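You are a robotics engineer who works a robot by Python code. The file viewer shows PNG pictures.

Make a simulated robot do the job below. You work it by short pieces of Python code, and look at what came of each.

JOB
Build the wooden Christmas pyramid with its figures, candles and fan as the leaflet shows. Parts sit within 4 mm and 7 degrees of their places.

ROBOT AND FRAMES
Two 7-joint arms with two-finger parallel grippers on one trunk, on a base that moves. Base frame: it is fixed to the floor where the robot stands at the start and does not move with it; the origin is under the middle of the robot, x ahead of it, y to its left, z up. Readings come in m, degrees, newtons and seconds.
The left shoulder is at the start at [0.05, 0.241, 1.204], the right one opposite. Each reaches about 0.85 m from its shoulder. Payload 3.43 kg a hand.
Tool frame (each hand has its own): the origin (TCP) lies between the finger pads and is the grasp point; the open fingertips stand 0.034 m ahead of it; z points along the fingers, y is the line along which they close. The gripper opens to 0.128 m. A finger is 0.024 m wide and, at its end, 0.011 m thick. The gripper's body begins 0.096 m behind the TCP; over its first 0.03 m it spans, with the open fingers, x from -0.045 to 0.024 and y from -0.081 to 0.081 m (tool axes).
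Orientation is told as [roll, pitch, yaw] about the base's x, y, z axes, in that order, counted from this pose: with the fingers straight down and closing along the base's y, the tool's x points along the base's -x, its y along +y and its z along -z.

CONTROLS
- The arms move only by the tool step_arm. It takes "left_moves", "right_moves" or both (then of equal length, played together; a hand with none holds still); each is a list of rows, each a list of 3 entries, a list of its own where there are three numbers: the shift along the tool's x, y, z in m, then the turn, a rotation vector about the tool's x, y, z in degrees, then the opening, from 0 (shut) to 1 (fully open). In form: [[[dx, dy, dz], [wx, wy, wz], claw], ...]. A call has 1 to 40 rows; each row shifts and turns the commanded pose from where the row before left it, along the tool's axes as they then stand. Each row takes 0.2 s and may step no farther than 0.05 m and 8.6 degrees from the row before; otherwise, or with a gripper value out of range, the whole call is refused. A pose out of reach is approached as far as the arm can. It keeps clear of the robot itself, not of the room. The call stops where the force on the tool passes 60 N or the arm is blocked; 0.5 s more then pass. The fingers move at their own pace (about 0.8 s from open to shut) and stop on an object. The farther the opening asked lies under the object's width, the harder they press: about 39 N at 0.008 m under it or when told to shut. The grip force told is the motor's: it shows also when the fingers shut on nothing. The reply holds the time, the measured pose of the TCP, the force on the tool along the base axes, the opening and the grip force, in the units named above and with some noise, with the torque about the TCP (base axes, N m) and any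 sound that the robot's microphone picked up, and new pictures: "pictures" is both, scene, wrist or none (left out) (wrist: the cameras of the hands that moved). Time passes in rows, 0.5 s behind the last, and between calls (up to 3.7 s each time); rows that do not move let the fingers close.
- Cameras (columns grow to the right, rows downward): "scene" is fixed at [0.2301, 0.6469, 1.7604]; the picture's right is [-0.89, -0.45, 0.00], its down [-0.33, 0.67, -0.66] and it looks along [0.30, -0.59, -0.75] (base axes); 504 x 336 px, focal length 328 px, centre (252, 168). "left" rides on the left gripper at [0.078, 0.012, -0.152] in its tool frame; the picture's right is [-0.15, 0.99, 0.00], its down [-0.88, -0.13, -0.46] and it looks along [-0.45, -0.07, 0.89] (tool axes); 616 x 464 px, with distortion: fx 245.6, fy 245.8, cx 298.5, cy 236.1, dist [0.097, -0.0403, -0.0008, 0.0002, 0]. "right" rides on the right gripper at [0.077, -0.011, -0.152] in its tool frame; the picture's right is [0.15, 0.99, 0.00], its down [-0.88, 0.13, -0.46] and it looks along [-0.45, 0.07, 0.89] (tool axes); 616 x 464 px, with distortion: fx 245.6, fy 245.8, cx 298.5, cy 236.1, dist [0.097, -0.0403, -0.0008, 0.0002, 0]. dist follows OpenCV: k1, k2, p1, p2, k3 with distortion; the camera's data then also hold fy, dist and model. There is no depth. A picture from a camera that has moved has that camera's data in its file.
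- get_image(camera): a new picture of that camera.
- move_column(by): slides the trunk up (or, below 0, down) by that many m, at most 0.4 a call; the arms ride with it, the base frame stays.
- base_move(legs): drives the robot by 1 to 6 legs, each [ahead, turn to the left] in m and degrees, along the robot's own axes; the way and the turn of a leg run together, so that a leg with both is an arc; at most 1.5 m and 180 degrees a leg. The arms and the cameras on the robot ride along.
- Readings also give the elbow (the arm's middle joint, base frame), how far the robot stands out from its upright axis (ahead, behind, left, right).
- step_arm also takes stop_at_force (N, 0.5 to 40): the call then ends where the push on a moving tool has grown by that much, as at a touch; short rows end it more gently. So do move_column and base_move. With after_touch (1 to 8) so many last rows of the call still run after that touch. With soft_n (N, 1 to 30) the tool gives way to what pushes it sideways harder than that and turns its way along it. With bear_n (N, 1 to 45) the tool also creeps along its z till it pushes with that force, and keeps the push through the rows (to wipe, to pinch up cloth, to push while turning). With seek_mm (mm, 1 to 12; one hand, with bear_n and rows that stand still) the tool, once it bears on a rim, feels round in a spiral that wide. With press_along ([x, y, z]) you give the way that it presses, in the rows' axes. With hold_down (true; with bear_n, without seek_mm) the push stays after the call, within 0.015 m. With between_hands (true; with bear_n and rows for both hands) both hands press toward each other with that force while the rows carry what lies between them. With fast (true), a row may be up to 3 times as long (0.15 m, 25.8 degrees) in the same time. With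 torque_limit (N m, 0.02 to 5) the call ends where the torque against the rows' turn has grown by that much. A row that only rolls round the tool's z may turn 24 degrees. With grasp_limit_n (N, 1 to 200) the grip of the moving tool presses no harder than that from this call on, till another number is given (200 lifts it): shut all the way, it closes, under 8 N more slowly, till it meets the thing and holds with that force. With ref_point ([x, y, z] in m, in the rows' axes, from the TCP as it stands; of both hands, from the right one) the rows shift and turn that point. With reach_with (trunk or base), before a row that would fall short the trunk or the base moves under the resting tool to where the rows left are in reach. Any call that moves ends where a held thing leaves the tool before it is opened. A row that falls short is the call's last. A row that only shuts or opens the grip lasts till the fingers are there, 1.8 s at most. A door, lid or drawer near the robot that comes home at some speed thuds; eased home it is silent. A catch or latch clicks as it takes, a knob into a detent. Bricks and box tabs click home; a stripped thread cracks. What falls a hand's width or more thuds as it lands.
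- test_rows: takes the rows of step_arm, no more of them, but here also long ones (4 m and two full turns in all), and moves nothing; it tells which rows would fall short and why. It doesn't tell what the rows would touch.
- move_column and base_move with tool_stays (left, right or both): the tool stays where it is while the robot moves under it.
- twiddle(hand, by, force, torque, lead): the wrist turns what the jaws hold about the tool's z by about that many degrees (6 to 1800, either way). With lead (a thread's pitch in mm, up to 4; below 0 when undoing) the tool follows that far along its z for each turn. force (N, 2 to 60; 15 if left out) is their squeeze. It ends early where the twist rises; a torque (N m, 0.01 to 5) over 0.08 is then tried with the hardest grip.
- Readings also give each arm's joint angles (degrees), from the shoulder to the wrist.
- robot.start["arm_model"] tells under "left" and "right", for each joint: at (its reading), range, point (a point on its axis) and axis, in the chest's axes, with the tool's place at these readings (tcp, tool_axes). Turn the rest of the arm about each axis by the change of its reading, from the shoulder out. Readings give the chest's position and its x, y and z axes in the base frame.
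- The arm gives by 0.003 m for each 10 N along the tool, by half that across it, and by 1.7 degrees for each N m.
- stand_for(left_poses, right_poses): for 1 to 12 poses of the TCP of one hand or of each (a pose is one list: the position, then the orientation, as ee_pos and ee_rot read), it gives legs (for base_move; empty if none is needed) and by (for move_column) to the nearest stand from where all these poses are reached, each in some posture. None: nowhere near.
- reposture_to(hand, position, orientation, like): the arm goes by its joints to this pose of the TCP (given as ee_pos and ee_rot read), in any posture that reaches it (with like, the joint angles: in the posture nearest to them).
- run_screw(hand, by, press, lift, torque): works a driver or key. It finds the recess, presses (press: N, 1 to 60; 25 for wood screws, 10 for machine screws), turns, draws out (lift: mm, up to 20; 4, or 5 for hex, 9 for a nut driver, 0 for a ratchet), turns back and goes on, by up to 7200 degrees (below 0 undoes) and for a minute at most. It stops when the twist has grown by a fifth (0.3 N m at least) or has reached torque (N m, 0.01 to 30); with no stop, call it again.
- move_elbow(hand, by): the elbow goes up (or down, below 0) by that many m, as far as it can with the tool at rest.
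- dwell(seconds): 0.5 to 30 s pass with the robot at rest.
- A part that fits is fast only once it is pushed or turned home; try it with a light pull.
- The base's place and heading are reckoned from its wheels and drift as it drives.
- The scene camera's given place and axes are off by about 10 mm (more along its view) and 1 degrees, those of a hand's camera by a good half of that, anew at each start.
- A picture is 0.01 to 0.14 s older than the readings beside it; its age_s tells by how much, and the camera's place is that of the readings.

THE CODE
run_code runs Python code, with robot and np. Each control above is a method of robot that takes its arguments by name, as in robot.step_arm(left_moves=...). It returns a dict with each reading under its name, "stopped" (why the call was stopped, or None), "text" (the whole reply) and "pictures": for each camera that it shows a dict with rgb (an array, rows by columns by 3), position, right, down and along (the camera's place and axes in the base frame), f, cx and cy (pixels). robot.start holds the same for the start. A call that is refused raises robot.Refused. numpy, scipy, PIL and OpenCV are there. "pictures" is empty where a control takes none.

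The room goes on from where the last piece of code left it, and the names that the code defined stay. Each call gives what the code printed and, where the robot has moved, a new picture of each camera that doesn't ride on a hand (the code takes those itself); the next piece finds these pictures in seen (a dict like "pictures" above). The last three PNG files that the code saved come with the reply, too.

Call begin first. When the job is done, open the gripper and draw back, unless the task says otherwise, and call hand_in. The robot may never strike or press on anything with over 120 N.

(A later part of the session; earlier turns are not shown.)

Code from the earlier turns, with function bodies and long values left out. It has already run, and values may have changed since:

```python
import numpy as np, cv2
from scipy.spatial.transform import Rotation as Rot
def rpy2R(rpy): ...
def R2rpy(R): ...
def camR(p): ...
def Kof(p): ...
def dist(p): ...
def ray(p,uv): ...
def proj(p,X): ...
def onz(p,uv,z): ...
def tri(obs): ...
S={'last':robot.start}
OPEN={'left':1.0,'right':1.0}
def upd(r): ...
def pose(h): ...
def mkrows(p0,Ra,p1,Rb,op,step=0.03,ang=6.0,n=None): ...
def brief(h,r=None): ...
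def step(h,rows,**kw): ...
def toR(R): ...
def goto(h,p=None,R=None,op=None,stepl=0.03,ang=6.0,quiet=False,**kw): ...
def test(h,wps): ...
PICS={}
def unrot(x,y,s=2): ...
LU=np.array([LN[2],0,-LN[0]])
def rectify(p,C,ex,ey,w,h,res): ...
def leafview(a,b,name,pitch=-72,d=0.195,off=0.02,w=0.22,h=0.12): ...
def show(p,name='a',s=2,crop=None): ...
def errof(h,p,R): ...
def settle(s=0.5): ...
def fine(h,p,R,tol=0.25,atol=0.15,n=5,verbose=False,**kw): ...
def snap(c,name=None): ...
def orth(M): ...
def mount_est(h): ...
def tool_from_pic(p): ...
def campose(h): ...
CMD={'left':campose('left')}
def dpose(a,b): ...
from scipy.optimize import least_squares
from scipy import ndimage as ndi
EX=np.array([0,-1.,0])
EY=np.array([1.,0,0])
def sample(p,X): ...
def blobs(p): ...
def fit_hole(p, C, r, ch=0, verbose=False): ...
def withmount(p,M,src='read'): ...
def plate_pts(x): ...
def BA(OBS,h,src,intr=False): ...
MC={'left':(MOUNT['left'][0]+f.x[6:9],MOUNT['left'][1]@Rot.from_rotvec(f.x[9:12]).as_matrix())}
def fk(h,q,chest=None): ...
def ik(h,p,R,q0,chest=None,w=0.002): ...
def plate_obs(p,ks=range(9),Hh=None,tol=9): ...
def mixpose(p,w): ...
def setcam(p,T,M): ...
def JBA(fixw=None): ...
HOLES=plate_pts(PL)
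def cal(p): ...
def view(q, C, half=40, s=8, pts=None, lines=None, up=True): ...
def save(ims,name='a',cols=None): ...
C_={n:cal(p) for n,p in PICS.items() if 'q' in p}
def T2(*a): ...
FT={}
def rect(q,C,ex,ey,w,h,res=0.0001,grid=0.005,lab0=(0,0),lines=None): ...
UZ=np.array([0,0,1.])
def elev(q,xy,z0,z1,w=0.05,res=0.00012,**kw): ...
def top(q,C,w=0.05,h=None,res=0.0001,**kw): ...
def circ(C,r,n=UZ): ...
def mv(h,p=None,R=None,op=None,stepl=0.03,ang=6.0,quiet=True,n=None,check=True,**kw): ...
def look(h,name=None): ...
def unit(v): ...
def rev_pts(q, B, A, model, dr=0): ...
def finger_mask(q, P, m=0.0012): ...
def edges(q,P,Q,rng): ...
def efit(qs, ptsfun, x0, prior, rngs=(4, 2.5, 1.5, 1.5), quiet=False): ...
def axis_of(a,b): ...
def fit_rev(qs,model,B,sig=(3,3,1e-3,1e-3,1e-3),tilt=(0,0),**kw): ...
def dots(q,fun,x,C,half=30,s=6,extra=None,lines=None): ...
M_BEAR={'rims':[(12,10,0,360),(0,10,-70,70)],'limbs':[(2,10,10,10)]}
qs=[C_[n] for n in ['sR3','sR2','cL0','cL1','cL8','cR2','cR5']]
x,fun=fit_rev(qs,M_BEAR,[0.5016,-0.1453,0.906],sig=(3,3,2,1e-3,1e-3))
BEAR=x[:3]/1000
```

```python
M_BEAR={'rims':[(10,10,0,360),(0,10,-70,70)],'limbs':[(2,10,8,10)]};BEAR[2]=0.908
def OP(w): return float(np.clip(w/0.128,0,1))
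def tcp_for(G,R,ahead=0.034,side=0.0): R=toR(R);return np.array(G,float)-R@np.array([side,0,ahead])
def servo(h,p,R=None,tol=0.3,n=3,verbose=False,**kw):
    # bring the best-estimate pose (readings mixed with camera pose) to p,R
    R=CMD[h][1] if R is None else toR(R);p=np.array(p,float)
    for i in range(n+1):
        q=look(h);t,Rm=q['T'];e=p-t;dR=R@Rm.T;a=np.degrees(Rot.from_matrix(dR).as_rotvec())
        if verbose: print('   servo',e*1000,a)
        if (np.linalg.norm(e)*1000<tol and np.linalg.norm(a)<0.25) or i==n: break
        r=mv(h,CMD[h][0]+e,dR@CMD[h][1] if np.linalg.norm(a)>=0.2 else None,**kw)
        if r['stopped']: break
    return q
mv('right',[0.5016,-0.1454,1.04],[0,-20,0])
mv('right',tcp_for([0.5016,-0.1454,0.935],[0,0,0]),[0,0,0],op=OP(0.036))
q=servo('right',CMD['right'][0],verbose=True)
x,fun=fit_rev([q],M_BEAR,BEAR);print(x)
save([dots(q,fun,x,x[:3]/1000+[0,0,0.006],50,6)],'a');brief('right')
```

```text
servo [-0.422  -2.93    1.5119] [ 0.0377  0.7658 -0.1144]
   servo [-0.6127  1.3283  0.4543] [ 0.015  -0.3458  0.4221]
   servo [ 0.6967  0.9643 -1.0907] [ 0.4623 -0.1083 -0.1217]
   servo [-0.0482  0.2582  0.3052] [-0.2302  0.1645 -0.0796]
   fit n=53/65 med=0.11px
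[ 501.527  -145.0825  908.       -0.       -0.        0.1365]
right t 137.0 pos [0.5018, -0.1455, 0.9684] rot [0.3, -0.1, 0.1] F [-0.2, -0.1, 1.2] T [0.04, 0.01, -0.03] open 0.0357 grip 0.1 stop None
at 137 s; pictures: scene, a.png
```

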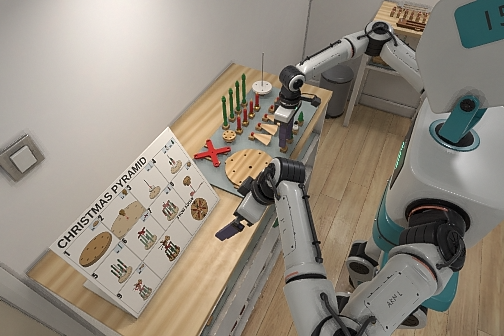

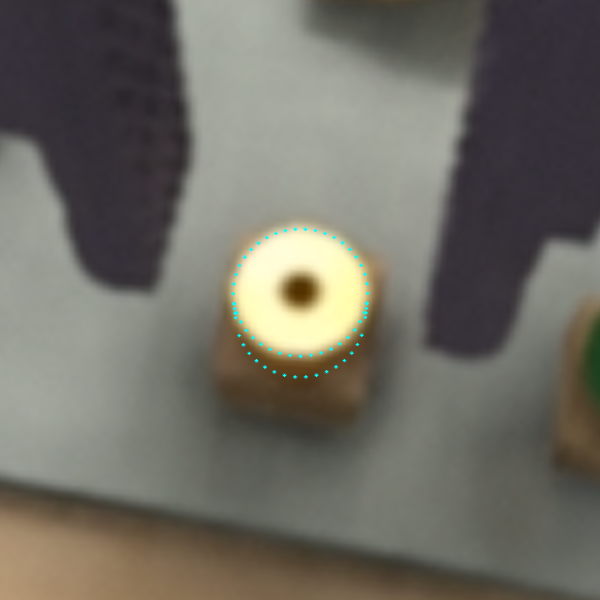

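```python
def intool(q,X): t,R=q['T'];return R.T@(np.array(X)-t)
def probe():
    q=look('right');x,_=fit_rev([q],M_BEAR,BEAR,quiet=True);t,R=q['T']
    tip=lambda T:(T[0]+T[1]@[0,0,0.05]-BEAR)[:2]*1000
    vis=(t+R@[0,0,0.05]-x[:3]/1000)[:2]*1000
    print('cmd',np.round(tip(CMD['right']),2),'read',np.round(tip((q['tcp'],q['R'])),2),'cam',np.round(tip(tool_from_pic(q)),2),'vis',np.round(vis,2),'z',round(q['tcp'][2],4),S['last']['chest position'])
probe();probe()
for d in [(0,0,0)]*2+[(0,0.4,0)]*4+[(0,-0.4,0)]*4+[(0.4,0,0)]*3+[(-0.4,0,0)]*3+[(0,0,-2)]*2+[(0,0,2)]*2:
    mv('right',CMD['right'][0]+np.array(d)/1000);print(d,end=' ');probe()
```

```text
cmd [-0.59 -0.2 ] read [0.31 0.15] cam [ 1.48 -1.38] vis [ 0.28 -0.34] z 0.9685 [-0.0002, -0.0003, 1.2029]
cmd [-0.59 -0.2 ] read [0.31 0.25] cam [ 1.48 -1.34] vis [ 0.27 -0.3 ] z 0.9685 [-0.0002, -0.0003, 1.2029]
(0, 0, 0) cmd [-0.59 -0.2 ] read [0.31 0.25] cam [ 1.47 -1.34] vis [ 0.27 -0.3 ] z 0.9685 [-0.0002, -0.0003, 1.2029]
(0, 0, 0) cmd [-0.59 -0.2 ] read [0.31 0.15] cam [ 1.48 -1.38] vis [ 0.29 -0.32] z 0.9685 [-0.0002, -0.0003, 1.2029]
(0, 0.4, 0) cmd [-0.59  0.2 ] read [0.31 0.15] cam [ 1.48 -1.38] vis [ 0.27 -0.32] z 0.9685 [-0.0002, -0.0003, 1.2029]
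(0, 0.4, 0) cmd [-0.59  0.6 ] read [1.31 0.35] cam [ 1.69 -1.  ] vis [0.52 1.1 ] z 0.9701 [-0.0002, -0.0003, 1.2029]
(0, 0.4, 0) cmd [-0.59  1.  ] read [2.21 1.05] cam [ 2.46 -0.18] vis [0.87 1.15] z 0.9687 [-0.0002, -0.0003, 1.2029]
(0, 0.4, 0) cmd [-0.59  1.4 ] read [-0.09  1.85] cam [0.48 0.83] vis [0.22 2.1 ] z 0.9686 [-0.0002, -0.0003, 1.2029]
(0, -0.4, 0) cmd [-0.59  1.  ] read [0.31 1.55] cam [1.57 0.54] vis [0.66 1.15] z 0.9693 [-0.0002, -0.0003, 1.2029]
(0, -0.4, 0) cmd [-0.59  0.6 ] read [0.31 1.65] cam [1.51 0.57] vis [0.67 1.16] z 0.9693 [-0.0002, -0.0003, 1.2029]
(0, -0.4, 0) cmd [-0.59  0.2 ] read [0.01 1.85] cam [ 1.06 -0.6 ] vis [-0.1   0.73] z 0.9697 [-0.0002, -0.0003, 1.2029]
(0, -0.4, 0) cmd [-0.59 -0.2 ] read [ 0.11 -0.85] cam [ 0.84 -1.41] vis [ 0.18 -0.27] z 0.9698 [-0.0002, -0.0003, 1.2029]
(0.4, 0, 0) cmd [-0.19 -0.2 ] read [ 0.11 -0.75] cam [ 0.85 -1.37] vis [ 0.19 -0.23] z 0.9698 [-0.0002, -0.0003, 1.2029]
(0.4, 0, 0) cmd [ 0.21 -0.2 ] read [ 0.21 -0.75] cam [ 0.89 -1.37] vis [ 0.17 -0.18] z 0.9698 [-0.0002, -0.0003, 1.2029]
(0.4, 0, 0) cmd [ 0.61 -0.2 ] read [ 1.31 -1.75] cam [ 2.33 -1.98] vis [ 0.83 -0.66] z 0.9709 [-0.0002, -0.0003, 1.2029]
(-0.4, 0, 0) cmd [ 0.21 -0.2 ] read [ 1.31 -1.85] cam [ 2.4  -2.09] vis [ 0.92 -0.75] z 0.9709 [-0.0002, -0.0003, 1.2029]
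(-0.4, 0, 0) cmd [-0.19 -0.2 ] read [ 1.31 -1.85] cam [ 2.33 -2.02] vis [ 0.9  -0.68] z 0.9709 [-0.0002, -0.0003, 1.2029]
(-0.4, 0, 0) cmd [-0.59 -0.2 ] read [-0.29 -1.05] cam [ 0.61 -2.05] vis [-0.7  -0.82] z 0.9696 [-0.0002, -0.0003, 1.2029]
(0, 0, -2) cmd [-0.59 -0.2 ] read [-1.29  0.15] cam [ 0.58 -1.83] vis [ 0.05 -0.27] z 0.9667 [-0.0002, -0.0003, 1.2029]
(0, 0, -2) cmd [-0.59 -0.2 ] read [-1.19  0.85] cam [ 0.51 -0.52] vis [-0.67  0.64] z 0.9659 [-0.0002, -0.0003, 1.2029]
(0, 0, 2) cmd [-0.59 -0.2 ] read [-0.29  0.45] cam [1.32 0.22] vis [0.75 0.73] z 0.9668 [-0.0002, -0.0003, 1.2029]
(0, 0, 2) cmd [-0.59 -0.2 ] read [-0.99  1.05] cam [0.63 0.05] vis [-0.28  0.15] z 0.969 [-0.0002, -0.0003, 1.2029]
at 156 s; pictures: scene
```

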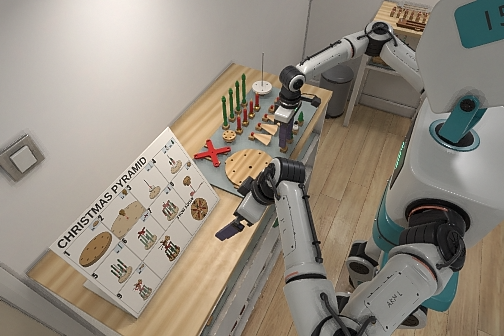

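```python
def grip(h,w,**kw):
    OPEN[h]=OP(w);r=step(h,[[[0,0,0],[0,0,0],OPEN[h]]]*3,**kw);brief(h);return r
def brief(h,r=None):
    r=r or S['last']
    print(h,'t',r['t'],'pos',r[h+'_ee_pos'],'rot',r[h+'_ee_rot'],'F',r[h+'_wrist_force'],'T',r[h+'_wrist_torque'],'open',r[h+'_opening'],'grip',r[h+'_finger_force'],'stop',r.get('stopped'))
    ex=[l for l in r['text'].split('\n') if not l.startswith(('t:','left_','right_','trunk travel','robot x','stands out','chest ','at ','left joints allow','right joints allow'))]
    if ex: print('   >>',ex)
def rel(h,d,**kw): return mv(h,CMD[h][0]+np.array(d)/1000,**kw)
rel('right',[-0.2,0,-24.5],stepl=0.008,stop_at_force=6,quiet=False)
q=look('right');x,fun=fit_rev([q],M_BEAR,BEAR);print(x,intool(q,x[:3]/1000))
grip('right',0.0,grasp_limit_n=25)
q2=look('right');x2,fun=fit_rev([q2],M_BEAR,BEAR);print(x2,intool(q2,x2[:3]/1000));brief('right')
save([dots(q,fun,x,BEAR,40,6),dots(q2,fun,x2,BEAR,40,6)],'a')
```

```text
right t 157.7 pos [0.503, -0.1452, 0.9458] rot [0.3, 0.0, 0.1] F [0.2, 0.2, 0.6] T [-0.01, 0.0, 0.02] open 0.0357 grip 0.1 stop None
   fit n=51/65 med=0.06px
[ 500.549  -144.6854  908.       -0.       -0.        0.1778] [ 0.0018 -0.0001  0.0374]
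right t 159.8 pos [0.503, -0.1451, 0.946] rot [0.3, -0.1, 0.1] F [-0.8, 0.7, -0.4] T [-0.02, 0.02, -0.01] open 0.0189 grip 22.9 stop None
   fit n=23/65 med=0.05px
[ 500.5768 -144.787   908.       -0.        0.        0.0967] [ 0.0018 -0.0002  0.0375]
right t 160.3 pos [0.503, -0.1451, 0.946] rot [0.3, -0.1, 0.1] F [0.0, 0.6, -0.6] T [0.02, 0.01, -0.02] open 0.0189 grip 23.0 stop None
at 160 s; pictures: scene, a.png
```

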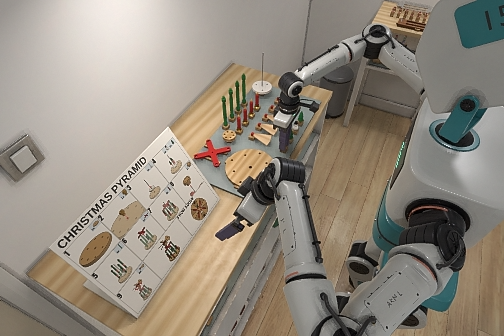

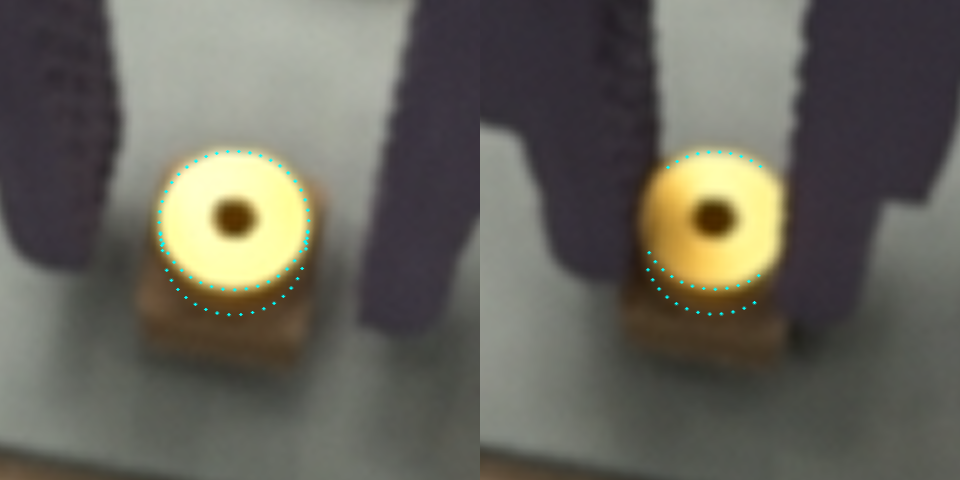

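```python
def inhand(q,model,Bt,At=(0,0,-1),sig=(2,1,1e-3,1e-3,1e-3),**kw):
    # fit a held part; Bt base point, At axis in the tool frame; offsets along (radial, tool y, axis)
    At=unit(At);ey=np.array([0,1.,0]);ex=unit(np.cross(ey,At));ey=np.cross(At,ex);F=np.c_[ex,ey,At]
    def geo(x): return np.array(Bt)+F@x[:3]/1000,F@axis_of(x[3],x[4])
    def fun(qq,x):
        t,R=qq['T'];b,a=geo(x);return rev_pts(qq,t+R@b,R@a,model,x[5]/1000)
    x=efit(q if isinstance(q,list) else [q],fun,np.zeros(6),np.r_[sig,0.3],**kw)
    return geo(x),x,fun
def W(q,v): t,R=q['T'];return t+R@np.array(v)
def plate_off(q,ks=range(9),verbose=True):
    o=plate_obs(q,ks,tol=4);d=np.array([onz(q,uv,HOLES[0,2])-HOLES[k] for k,uv in o])*1000
    if verbose: print('   holes',[k for k,_ in o],'off',np.median(d,0)[:2],'sd',d.std(0)[:2])
    return np.median(d,0)/1000
rel('right',[0,0,15],stepl=0.005,stop_at_force=15,quiet=False)
rel('right',[0,0,20],stepl=0.01,quiet=False)
Bt=np.array([0.0018,-0.0002,0.0375])
R=rpy2R([0,0,0]);tgt=HOLES[0]+[0,0,0.022]
mv('right',tgt-R@Bt+[0,0,0.012],R);mv('right',tgt-R@Bt,R)
q=look('right');(Bt,At),x,fun=inhand(q,M_BEAR,Bt);print(Bt,x)
off=plate_off(q,range(1,9));print('part-hole',(W(q,Bt)-HOLES[0]-off)*1000)
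save([dots(q,fun,x,W(q,Bt),70,5,lines=[circ(h+off,0.004) for h in HOLES])],'a')
test('left',[([0.52,0.17,1.0],[0,-55,-45]),([0.54,0.12,0.99],[0,-60,-40])])
```

```text
right t 161.5 pos [0.5008, -0.1461, 0.9609] rot [0.3, -0.1, 0.1] F [-0.1, 0.1, 0.1] T [-0.04, -0.02, -0.01] open 0.0189 grip 23.0 stop None
right t 162.5 pos [0.5009, -0.1475, 0.9792] rot [0.3, -0.1, 0.1] F [-0.2, -0.7, 0.4] T [-0.01, -0.04, 0.02] open 0.0189 grip 23.6 stop None
   fit n=27/65 med=0.05px
[ 0.0017 -0.0002  0.0375] [ 0.1393 -0.0209  0.     -0.     -0.     -0.0171]
   holes [3, 4, 5, 6, 7, 8] off [ 0.7257 -0.3595] sd [0.1048 0.2045]
part-hole [ 2.741   0.4271 20.853 ]
4 every row is in reach
at 165 s; pictures: scene, a.png
```

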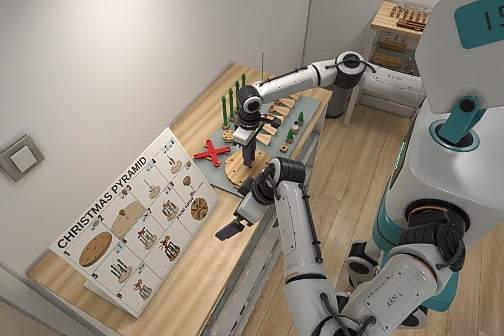

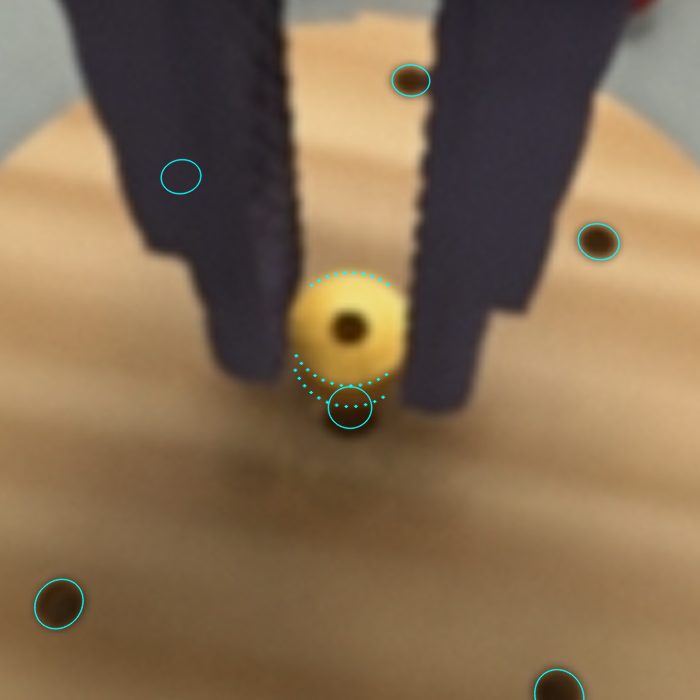

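```python
rel('right',[-2.7,-0.4,0])
mv('left',[0.47,0.2,1.02],[0,-60,-40],op=0.0)
qL=look('left');show(qL,'a');print(qL['position'],qL['q'],S['last']['left_elbow'])
```

```text
[0.3516 0.3109 1.0284] [102.0, 81.7, -117.2, 131.5, 53.0, -20.1, 31.6] [0.1153, 0.5461, 1.2046]
at 169 s; pictures: scene, a.png
```

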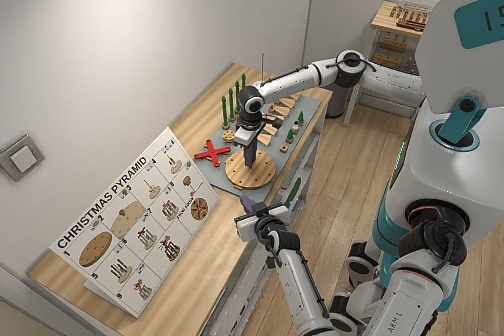

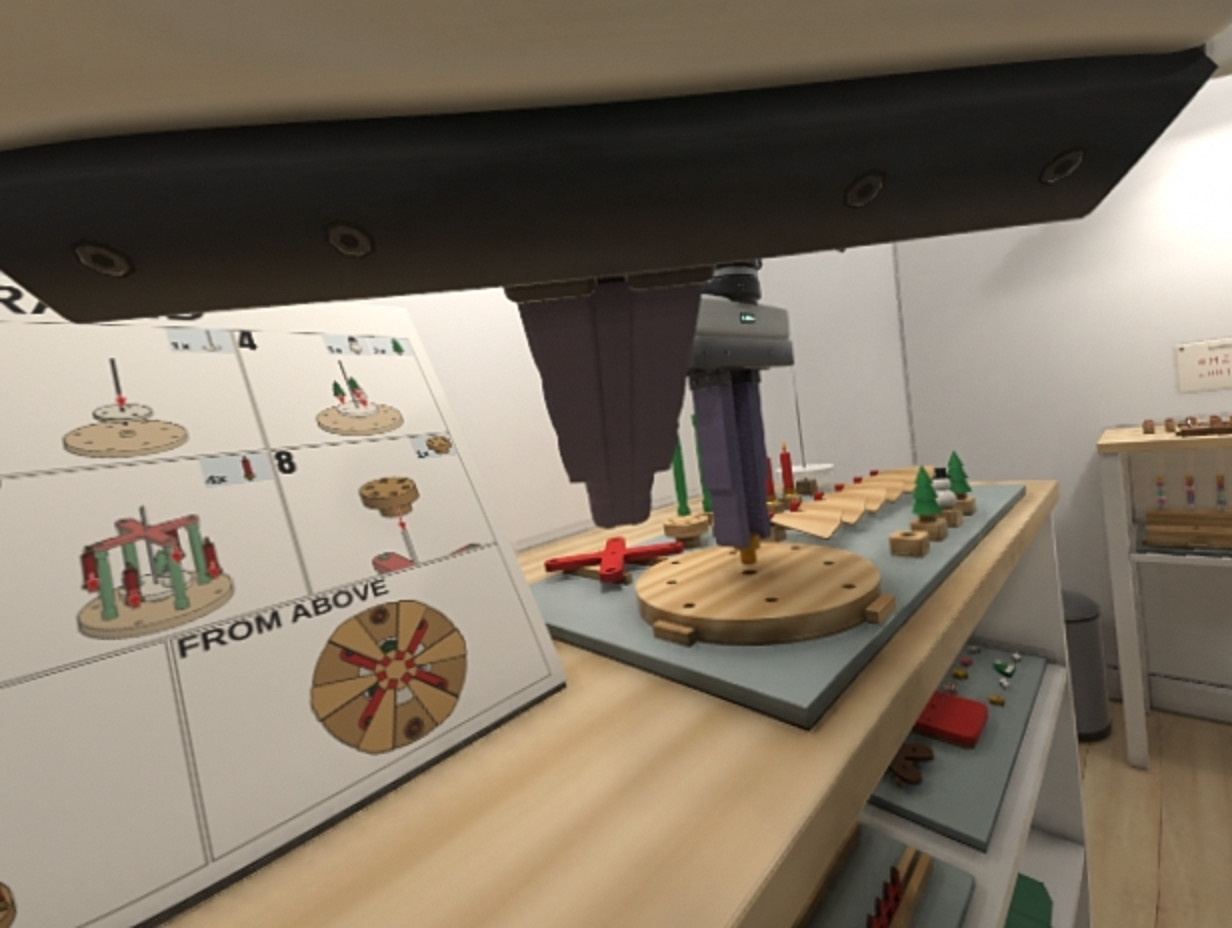

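```python
from scipy.spatial import cKDTree
def boxpts(lo,hi,d=0.008):
    ax=[np.linspace(a,b,max(2,int(np.ceil((b-a)/d))+1)) for a,b in zip(lo,hi)]
    G=np.stack(np.meshgrid(*ax,indexing='ij'),-1);m=np.zeros(G.shape[:3],bool)
    m[0]=m[-1]=True;m[:,0]=m[:,-1]=True;m[:,:,0]=m[:,:,-1]=True;return G[m]
def hand_boxes(w):
    B=[]
    for sg in (1,-1):
        for z0,z1,th in [(0.008,0.034,0.012),(-0.03,0.008,0.019),(-0.096,-0.03,0.025)]:
            ys=sorted([sg*w/2,sg*(w/2+th)]);B.append(([-0.012,ys[0],z0],[0.012,ys[1],z1]))
    B+=[([-0.045,-0.081,-0.126],[0.024,0.081,-0.096]),([-0.05,-0.081,-0.175],[0.035,0.081,-0.126]),([-0.05,-0.05,-0.29],[0.05,0.05,-0.175]),([0.035,-0.04,-0.2],[0.112,0.04,-0.135])]
    return B
def hand_pts(t,R,w,d=0.008): return np.vstack([boxpts(a,b,d) for a,b in hand_boxes(w)])@R.T+t
def hand_dist(t,R,w,P,skip_fingers=False):
    L=(P-t)@R;best=np.full(len(P),9.)
    for a,b in hand_boxes(w)[6 if skip_fingers else 0:]:
        best=np.minimum(best,np.linalg.norm(np.maximum(0,np.maximum(np.array(a)-L,L-np.array(b))),axis=1))
    return best
def cylpts(xy,r,z0,z1,d=0.004):
    zs=np.linspace(z0,z1,max(2,int((z1-z0)/d)+1));P=[]
    for rr in np.arange(r,0,-d*1.5):
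        th=np.linspace(0,2*np.pi,max(6,int(2*np.pi*rr/d)),endpoint=False)
        for z in (zs if rr==r else [z1]): P.append(np.c_[xy[0]+rr*np.cos(th),xy[1]+rr*np.sin(th),np.full(len(th),z)])
    return np.vstack(P)
ENV={}
ENV['bench']=boxpts([0.44,-0.56,0.87],[0.86,0.6,0.888],0.012)
g=np.stack(np.meshgrid(np.arange(0.14,0.59,0.01),np.arange(0,0.345,0.01)),-1).reshape(-1,2)
ENV['leaflet']=np.array([0.598,0,0.878])+g[:,:1]*[0,1,0]+g[:,1:]*LU
ENV['plate']=cylpts(HOLES[0],0.09,0.888,0.908)
PILS=[np.array([0.758,y,0.908]) for y in (-0.1525,-0.2047,-0.2565,-0.309)]
CANS=[np.array([0.6955,y,0.908]) for y in (-0.153,-0.2055,-0.258,-0.310)]
BLS=[np.array([0.6355+0.0005*i,-0.1494-0.06*i,0.919]) for i in range(6)]
FIGS=[np.array([0.5017,-0.2009,0.908]),np.array([0.5022,-0.2562,0.908]),np.array([0.5028,-0.3113,0.908])]
for i,c in enumerate(PILS): ENV[f'pil{i}']=cylpts(c,0.008,0.908,1.049)
for i,c in enumerate(CANS): ENV[f'can{i}']=cylpts(c,0.008,0.908,0.986)
for i,c in enumerate(FIGS): ENV[f'fig{i}']=cylpts(c,0.011,0.908,0.961)
for i,c in enumerate(BLS): ENV[f'bl{i}']=boxpts(c+[-0.075,-0.02,-0.02],c+[0.006,0.02,0.003],0.006)
ENV['holders']=np.vstack([boxpts([c[0]-0.012,c[1]-0.012,0.888],[c[0]+0.012,c[1]+0.012,0.908],0.006) for c in PILS+CANS+BLS+FIGS+[BEAR,FT['disc']]])
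ENV['shaft']=np.vstack([cylpts(FT['disc'],0.04,0.92,0.933),cylpts(FT['disc'],0.002,0.933,1.125)])
ENV['hub']=cylpts(FT['hub'],0.025,0.888,0.922);ENV['cross']=boxpts([0.668,-0.058,0.888],[0.777,0.05,0.911],0.008)
def clear(h,t,R,w=None,skip=(),other=True,n=3,extra=None):
    R=toR(R);w=OPEN[h]*0.128 if w is None else w;E={k:v for k,v in ENV.items() if k not in skip}
    if other:
        o='left' if h=='right' else 'right';E['otherhand']=hand_pts(*CMD[o],S['last'][o+'_opening'],0.012)
    if extra: E.update(extra)
    d=sorted((round(float(hand_dist(np.array(t),R,w,P).min())*1000,1),k) for k,P in E.items());return d[:n]
def pathclear(h,t,R,w=None,n=8,start=None,**kw):
    p0,Ra=start or CMD[h];R=toR(R);rv=Rot.from_matrix(Ra.T@R).as_rotvec();best={}
    for s in np.linspace(0,1,n+1)[1:]:
        for d,k in clear(h,p0+s*(np.array(t)-p0),Ra@Rot.from_rotvec(rv*s).as_matrix(),w,**kw): best[k]=min(best.get(k,999),d)
    return sorted((d,k) for k,d in best.items())[:3]
def campose_to_tcp(h,c,rpy): R=toR(rpy);return np.array(c)-R@MC[h][0],R
def fakecam(h,t,R,w=0.0):
    p=dict(PICS['cL0' if h=='left' else 'cR0']);p['open']=w;return setcam(p,(np.array(t),toR(R)),MC[h])
for c,rpy in [([0.47,0.19,0.99],[0,-65,-80]),([0.45,0.16,0.98],[0,-68,-80]),([0.47,0.17,0.98],[0,-68,-88])]:
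    t,R=campose_to_tcp('left',c,rpy);print(t,pathclear('left',t,R),proj(fakecam('left',t,R),HOLES[0]),ik('left',t,R,S['last']['left_joint angles']));test('left',[(t,R)])
```

```text
[0.4917 0.0293 0.9959] [(30.6, 'otherhand'), (62.6, 'plate'), (63.4, 'bench')] [381.1285 110.789 ] (array([ 62.6177,  48.093 , -73.3211, 101.2265, 118.7363, -37.4049, -53.9471]), np.float64(0.0005787368062304799))
3 every row is in reach
[ 0.4716 -0.0002  0.9943] [(9.5, 'otherhand'), (53.1, 'bench'), (62.5, 'plate')] [432.8857  82.623 ] (array([ 59.9433,  46.4625, -73.6449, 105.2042, 114.8805, -31.7681, -50.8682]), np.float64(0.0006455152049227137))
3 every row is in reach
[0.4691 0.0084 0.9943] [(6.8, 'otherhand'), (53.3, 'bench'), (62.5, 'plate')] [443.3998  77.3762] (array([ 106.6628,   35.262 , -136.6044,   98.5436,   28.9608,   33.14  ,   54.1525]), np.float64(0.0002740907581288272))
3 every row is in reach
at 169 s; pictures: scene
```

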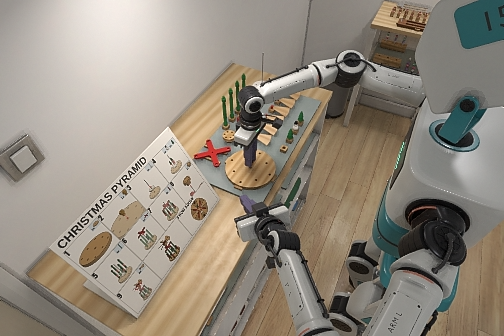

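```python
OBS1=campose_to_tcp('left',[0.47,0.195,0.985],[0,-65,-80])
mv('left',*OBS1,quiet=False);print(S['last']['left_joint angles'],S['last']['left_elbow'])
qL=look('left');q=look('right')
(Bt,At),x,fun=inhand(q,M_BEAR,Bt);off=plate_off(q,range(1,9));print('part-hole',(W(q,Bt)-HOLES[0]-off)*1000)
offL=plate_off(qL)
save([elev(qL,HOLES[0]+offL,0.895,0.945,0.05,0.0001),elev(q,HOLES[0]+off,0.895,0.945,0.05,0.0001)],'a');show(qL,'b')
```

```text
left t 170.4 pos [0.4965, 0.0352, 0.9913] rot [-0.2, -64.7, -79.9] F [0.2, -0.3, -0.1] T [-0.01, 0.0, 0.02] open 0.0 grip 30.5 stop None
[75.3, 49.5, -90.4, 99.8, 135.1, -31.5, -65.4] [0.2581, 0.4625, 1.1469]
   fit n=26/65 med=0.07px
   holes [1, 3, 6, 7, 8] off [-0.17    0.5318] sd [0.1924 0.3166]
part-hole [-0.821  -0.5749 19.6802]
   holes [0, 3, 6, 8] off [0.944  2.2354] sd [0.2949 0.5107]
at 171 s; pictures: scene, a.png, b.png
```

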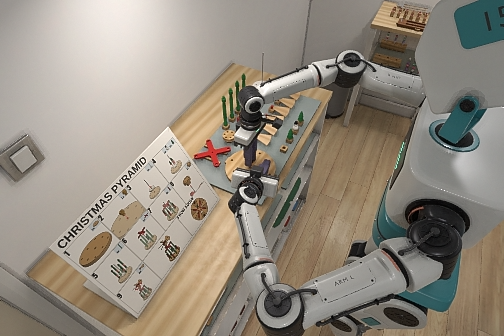

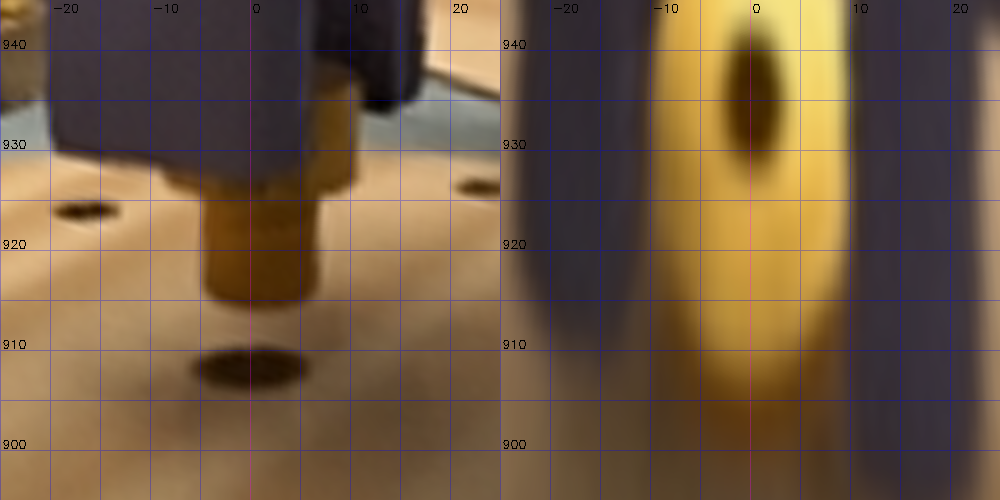

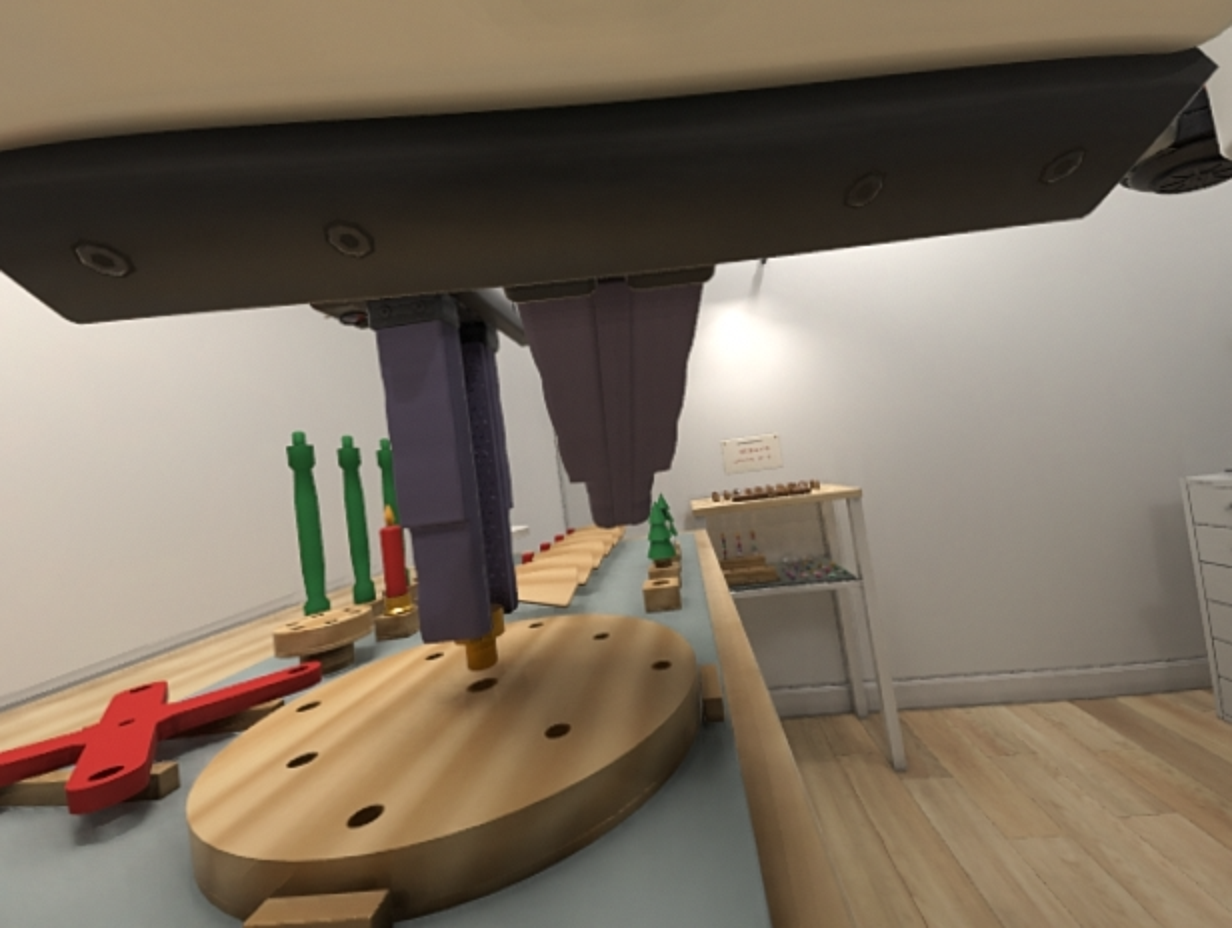

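```python
rel('right',[0.8,0.55,-5.5])
q=look('right');off=plate_off(q,range(1,9));e=(W(q,Bt)-HOLES[0]-off)*1000;print('part-hole',e)
if np.linalg.norm(e[:2])<1.5:
    rel('right',[-0.6*e[0],-0.6*e[1],-1.5])
    r=rel('right',[0,0,-(e[2]-1.5)-1.0],stepl=0.0015,stop_at_force=7,quiet=False)
    q=look('right');off=plate_off(q,range(1,9));e=(W(q,Bt)-HOLES[0]-off)*1000;print('part-hole',e);brief('right')
qL=look('left')
save([elev(qL,HOLES[0]+offL,0.895,0.945,0.05,0.0001)],'a')
```

```text
holes [1, 3, 5, 6, 7, 8] off [-0.4446  0.4347] sd [0.1357 0.2953]
part-hole [-0.209   0.0184 15.1904]
right t 175.1 pos [0.5693, -0.0046, 0.9475] rot [-0.1, -0.4, 0.1] F [0.4, -1.7, 4.6] T [0.0, 0.02, 0.01] open 0.0189 grip 22.6 stop None
   holes [1, 3, 6, 7, 8] off [-0.726   0.0196] sd [0.1476 0.1943]
part-hole [-0.4109 -0.1896  0.8407]
right t 175.6 pos [0.5693, -0.0046, 0.9475] rot [0.0, -0.4, 0.1] F [0.1, -0.7, 4.0] T [-0.01, 0.01, -0.01] open 0.0189 grip 23.1 stop None
at 176 s; pictures: scene, a.png
```

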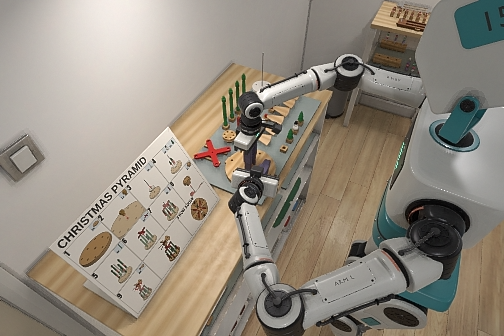

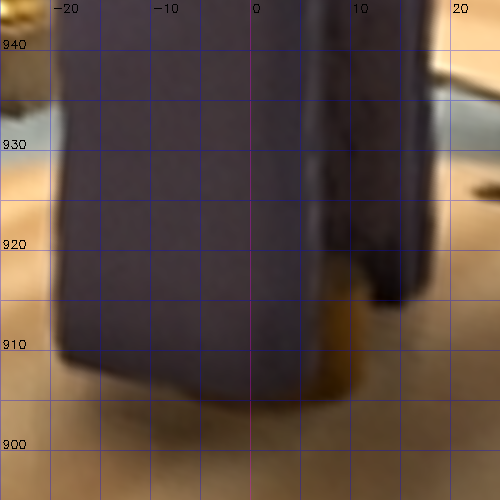

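```python
def hold(h,n=3,**kw):
    r=step(h,[[[0,0,0],[0,0,0],OPEN[h]]]*n,**kw);return r
def F(h,s=0.6): return np.array(settle(s)[h+'_wrist_force'])
def stat(tag):
    q=look('right');off=plate_off(q,range(1,9),False);(b,a),x,_=inhand(q,M_BEAR,Bt,quiet=True)
    print(tag,'F',F('right'),'part-hole',(W(q,Bt)-HOLES[0]-off)*1000,'slip',x[:2],'cmdz',CMD['right'][0][2])
r=rel('right',[0,0,-3],stepl=0.001,stop_at_force=12,quiet=False);stat('pressed')
for i in range(4):
    r=rel('right',[0,0,1.5],stepl=0.001,stop_at_force=20);stat('up')
```

```text
right t 177.1 pos [0.5694, -0.0047, 0.9474] rot [0.0, -0.5, 0.0] F [-0.8, -0.4, 7.0] T [0.0, 0.03, -0.01] open 0.0189 grip 23.1 stop None
pressed F [-0.4 -1.1  6.9] part-hole [-0.4123 -0.1758  0.722 ] slip [-0.0628  0.2117] cmdz 0.9429994203042054
up F [ 0.5 -0.7  5.2] part-hole [-0.3468 -0.1981  0.7219] slip [-0.1105  0.2131] cmdz 0.9444994203042053
up F [ 1.5 -1.6  2.8] part-hole [-0.7657 -0.0372  1.486 ] slip [-0.103   0.2201] cmdz 0.9459994203042053
up F [-0.4  0.1 -0.2] part-hole [ 0.2012 -0.127   0.7237] slip [-0.0883  0.1705] cmdz 0.9474994203042052
up F [-0.2  0.2  0.7] part-hole [ 0.1073 -0.1135  2.5567] slip [-0.132   0.1817] cmdz 0.9489994203042051
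at 186 s; pictures: scene
```

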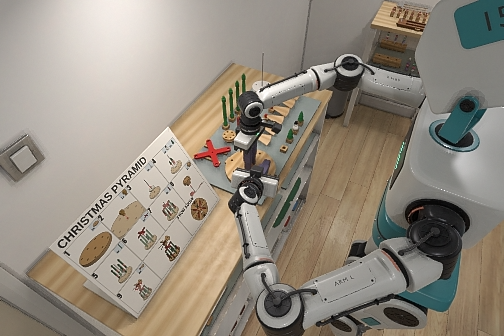

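```python
r=rel('right',[0,0,-10],stepl=0.001,stop_at_force=14,quiet=False);stat('pressed')
rel('right',[0,0,2.0]);stat('eased')
grip('right',0.036)
rel('right',[0,0,40],stepl=0.01)
q=look('right');qL=look('left');off=plate_off(q,range(1,9));offL=plate_off(qL,range(1,9))
def shifted(q,off):
    q=dict(q);q['position']=q['position']-off;q['T']=(q['T'][0]-off,q['T'][1]);return q
q=shifted(q,off);qL=shifted(qL,offL)
x,fun=fit_rev([q,qL],M_BEAR,HOLES[0],sig=(3,3,2,1e-3,1e-3));print(x,HOLES[0])
save([dots(qL,fun,x,HOLES[0],25,10),elev(qL,HOLES[0],0.895,0.945,0.05,0.0001)],'a')
```

```text
right t 188.0 pos [0.5702, -0.0053, 0.945] rot [-0.2, -0.6, 0.1] F [-0.8, -1.9, 11.5] T [-0.06, 0.05, 0.03] open 0.0192 grip 23.1 stop None
Traceback (most recent call last):
  File "code37", line 2, in <module>
    r=rel('right',[0,0,-10],stepl=0.001,stop_at_force=14,quiet=False);stat('pressed')
  File "code30", line 9, in rel
    def rel(h,d,**kw): return mv(h,CMD[h][0]+np.array(d)/1000,**kw)
                              ~~^^^^^^^^^^^^^^^^^^^^^^^^^^^^^^^^^^^
  File "code26", line 17, in mv
    if not r['stopped']: raise RuntimeError(f'fell short {e} {a}')
                         ^^^^^^^^^^^^^^^^^^^^^^^^^^^^^^^^^^^^^^^^^
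RuntimeError: fell short [ 2.308  -1.3772  6.0006] [-0.1995 -0.6002  0.099 ]
at 189 s; pictures: scene
```

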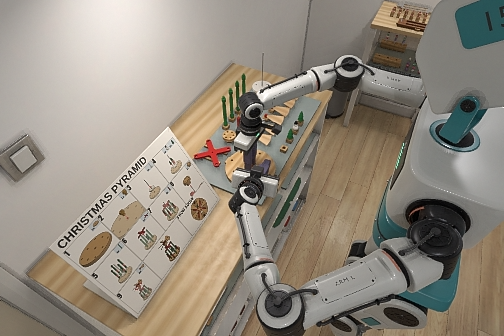

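```python
stat('pressed')
q=look('right');(b,a),x,fun=inhand(q,M_BEAR,Bt,sig=(3,1,1e-3,1e-3,1e-3));print(b)
qL=look('left');im1=elev(qL,HOLES[0]+offL,0.895,0.945,0.05,0.0001)
rel('right',[0,0,4.0]);stat('eased')
grip('right',0.036)
rel('right',[0,0,40],stepl=0.01)
q=look('right');qL=look('left');off=plate_off(q,range(1,9));offL=plate_off(qL,range(1,9))
def shifted(q,off):
    q=dict(q);q['position']=q['position']-off;q['T']=(q['T'][0]-off,q['T'][1]);return q
q=shifted(q,off);qL=shifted(qL,offL)
x,fun=fit_rev([q,qL],M_BEAR,HOLES[0],sig=(3,3,2,1e-3,1e-3));print(x,HOLES[0])
save([im1,dots(qL,fun,x,HOLES[0],25,10),elev(qL,HOLES[0],0.895,0.945,0.05,0.0001)],'a')
print(dpose(pose('right'),CMD['right']))
```

```text
pressed F [-0.4 -1.9 11.1] part-hole [ 0.396  -0.5575 -1.268 ] slip [0.5031 0.3523] cmdz 0.9447
   fit n=25/65 med=0.05px
[0.0011 0.0001 0.0375]
eased F [ 0.3 -1.   4.1] part-hole [ 0.3451 -0.5274 -1.212 ] slip [0.5345 0.2774] cmdz 0.9487
right t 193.8 pos [0.5704, -0.0053, 0.9449] rot [-0.1, -0.4, 0.1] F [0.4, -0.5, 0.2] T [0.0, 0.01, -0.03] open 0.0361 grip 0.0 stop None
   holes [1, 3, 6, 7] off [-0.0633  0.5428] sd [0.0685 0.0495]
   holes [3, 4, 5, 6, 8] off [0.5965 0.3017] sd [0.2276 0.1232]
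   fit n=127/130 med=0.11px
[568.1125  -4.5179 908.1982   0.      -0.       0.0786] [ 0.5679 -0.0043  0.9082]
(array([ 0.7,  2. , -5.8]), array([0.0996, 0.2002, 0.0009]))
at 196 s; pictures: scene, a.png
```

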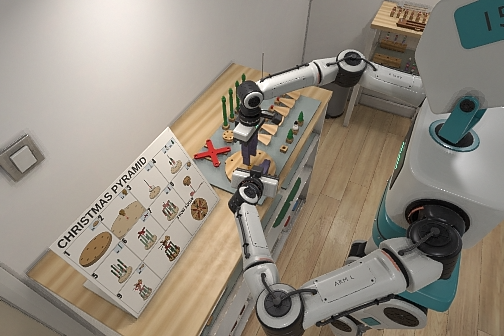

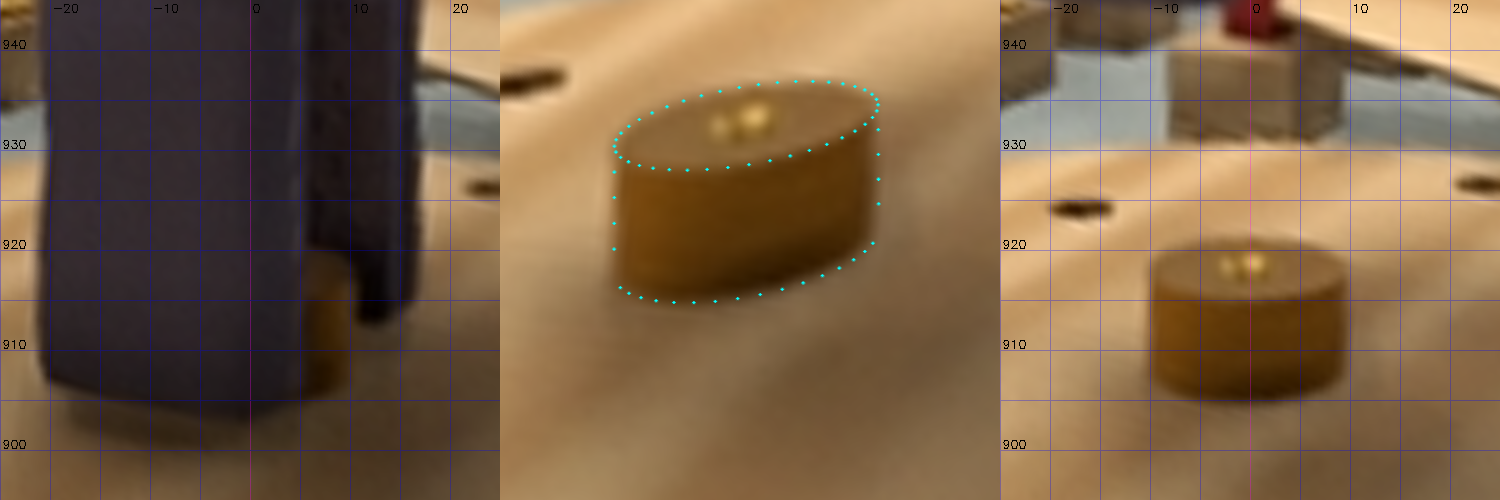

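```python
def sync(h): settle();CMD[h]=pose(h)
def mv(h,p=None,R=None,op=None,stepl=0.03,ang=6.0,quiet=True,n=None,check=True,**kw):
    p0,Ra=CMD[h]
    p=p0 if p is None else np.array(p,float)
    R=Ra if R is None else toR(R)
    if op is not None: OPEN[h]=op
    rows=mkrows(p0,Ra,p,R,OPEN[h],stepl,ang,n)
    if check and (np.linalg.norm(p-p0)>0.012 or np.abs(R-Ra).max()>0.05):
        t=robot.test_rows(**{h+'_moves':rows if len(rows)<=40 else mkrows(p0,Ra,p,R,OPEN[h],n=40)})['text']
        if 'every row is in reach' not in t: raise RuntimeError('not moved: '+t)
    r=step(h,rows,**kw)
    CMD[h]=(p,R)
    e,a=dpose(pose(h),CMD[h]);loaded=np.linalg.norm(r[h+'_wrist_force'])>3
    bad=(np.linalg.norm(e)>7 or np.linalg.norm(a)>1.5) and not loaded
    if not quiet or r['stopped'] or bad: brief(h,r)
    if r['stopped'] or bad:
        sync(h)
        if not r['stopped'] and (np.linalg.norm(e)>12 or np.linalg.norm(a)>2.5): raise RuntimeError(f'fell short {e} {a}')
    return r
def safe(h,p,R=None,mind=8,skip=(),w=None,**kw):
    R=CMD[h][1] if R is None else toR(R)
    if w is None and 'op' in kw: w=kw['op']*0.128
    c=pathclear(h,p,R,w,n=10,skip=skip)
    if c[0][0]<mind: raise RuntimeError(f'too near: {c}')
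    r=mv(h,p,R,**kw)
    if r['stopped']: raise RuntimeError('stopped')
    return c
sync('right');ENV['bearing']=cylpts(HOLES[0],0.01,0.908,0.918)
print(safe('left',[0.48,0.15,1.02],[0,-62,-65]))
print(safe('right',[0.56,-0.1,1.07],[0,-15,0]))
print(safe('right',[0.63,-0.41,1.06],[0,-45,0],op=OP(0.06)))
print(safe('right',[0.66,-0.4156,0.99],[0,-55,0]));q1=look('right','d1')
print(safe('right',[0.67,-0.46,0.99],[0,-50,40]));q2=look('right','d2')
show(q1,'v0');save([elev(q,FT['disc'],0.89,1.14,0.1,0.00025) for q in (q1,q2,C_['sR1'],C_['cL8'])],'a')
```

```text
[(47.3, 'otherhand'), (60.4, 'plate'), (62.2, 'bench')]
[(39.3, 'bearing'), (49.2, 'plate'), (69.2, 'bench')]
[(66.6, 'shaft'), (69.5, 'can3'), (76.5, 'can2')]
[(31.3, 'shaft'), (52.9, 'bl5'), (53.2, 'bl4')]
[(30.2, 'shaft'), (39.9, 'bl4'), (41.4, 'bl5')]
at 206 s; pictures: scene, v0.png, a.png
```

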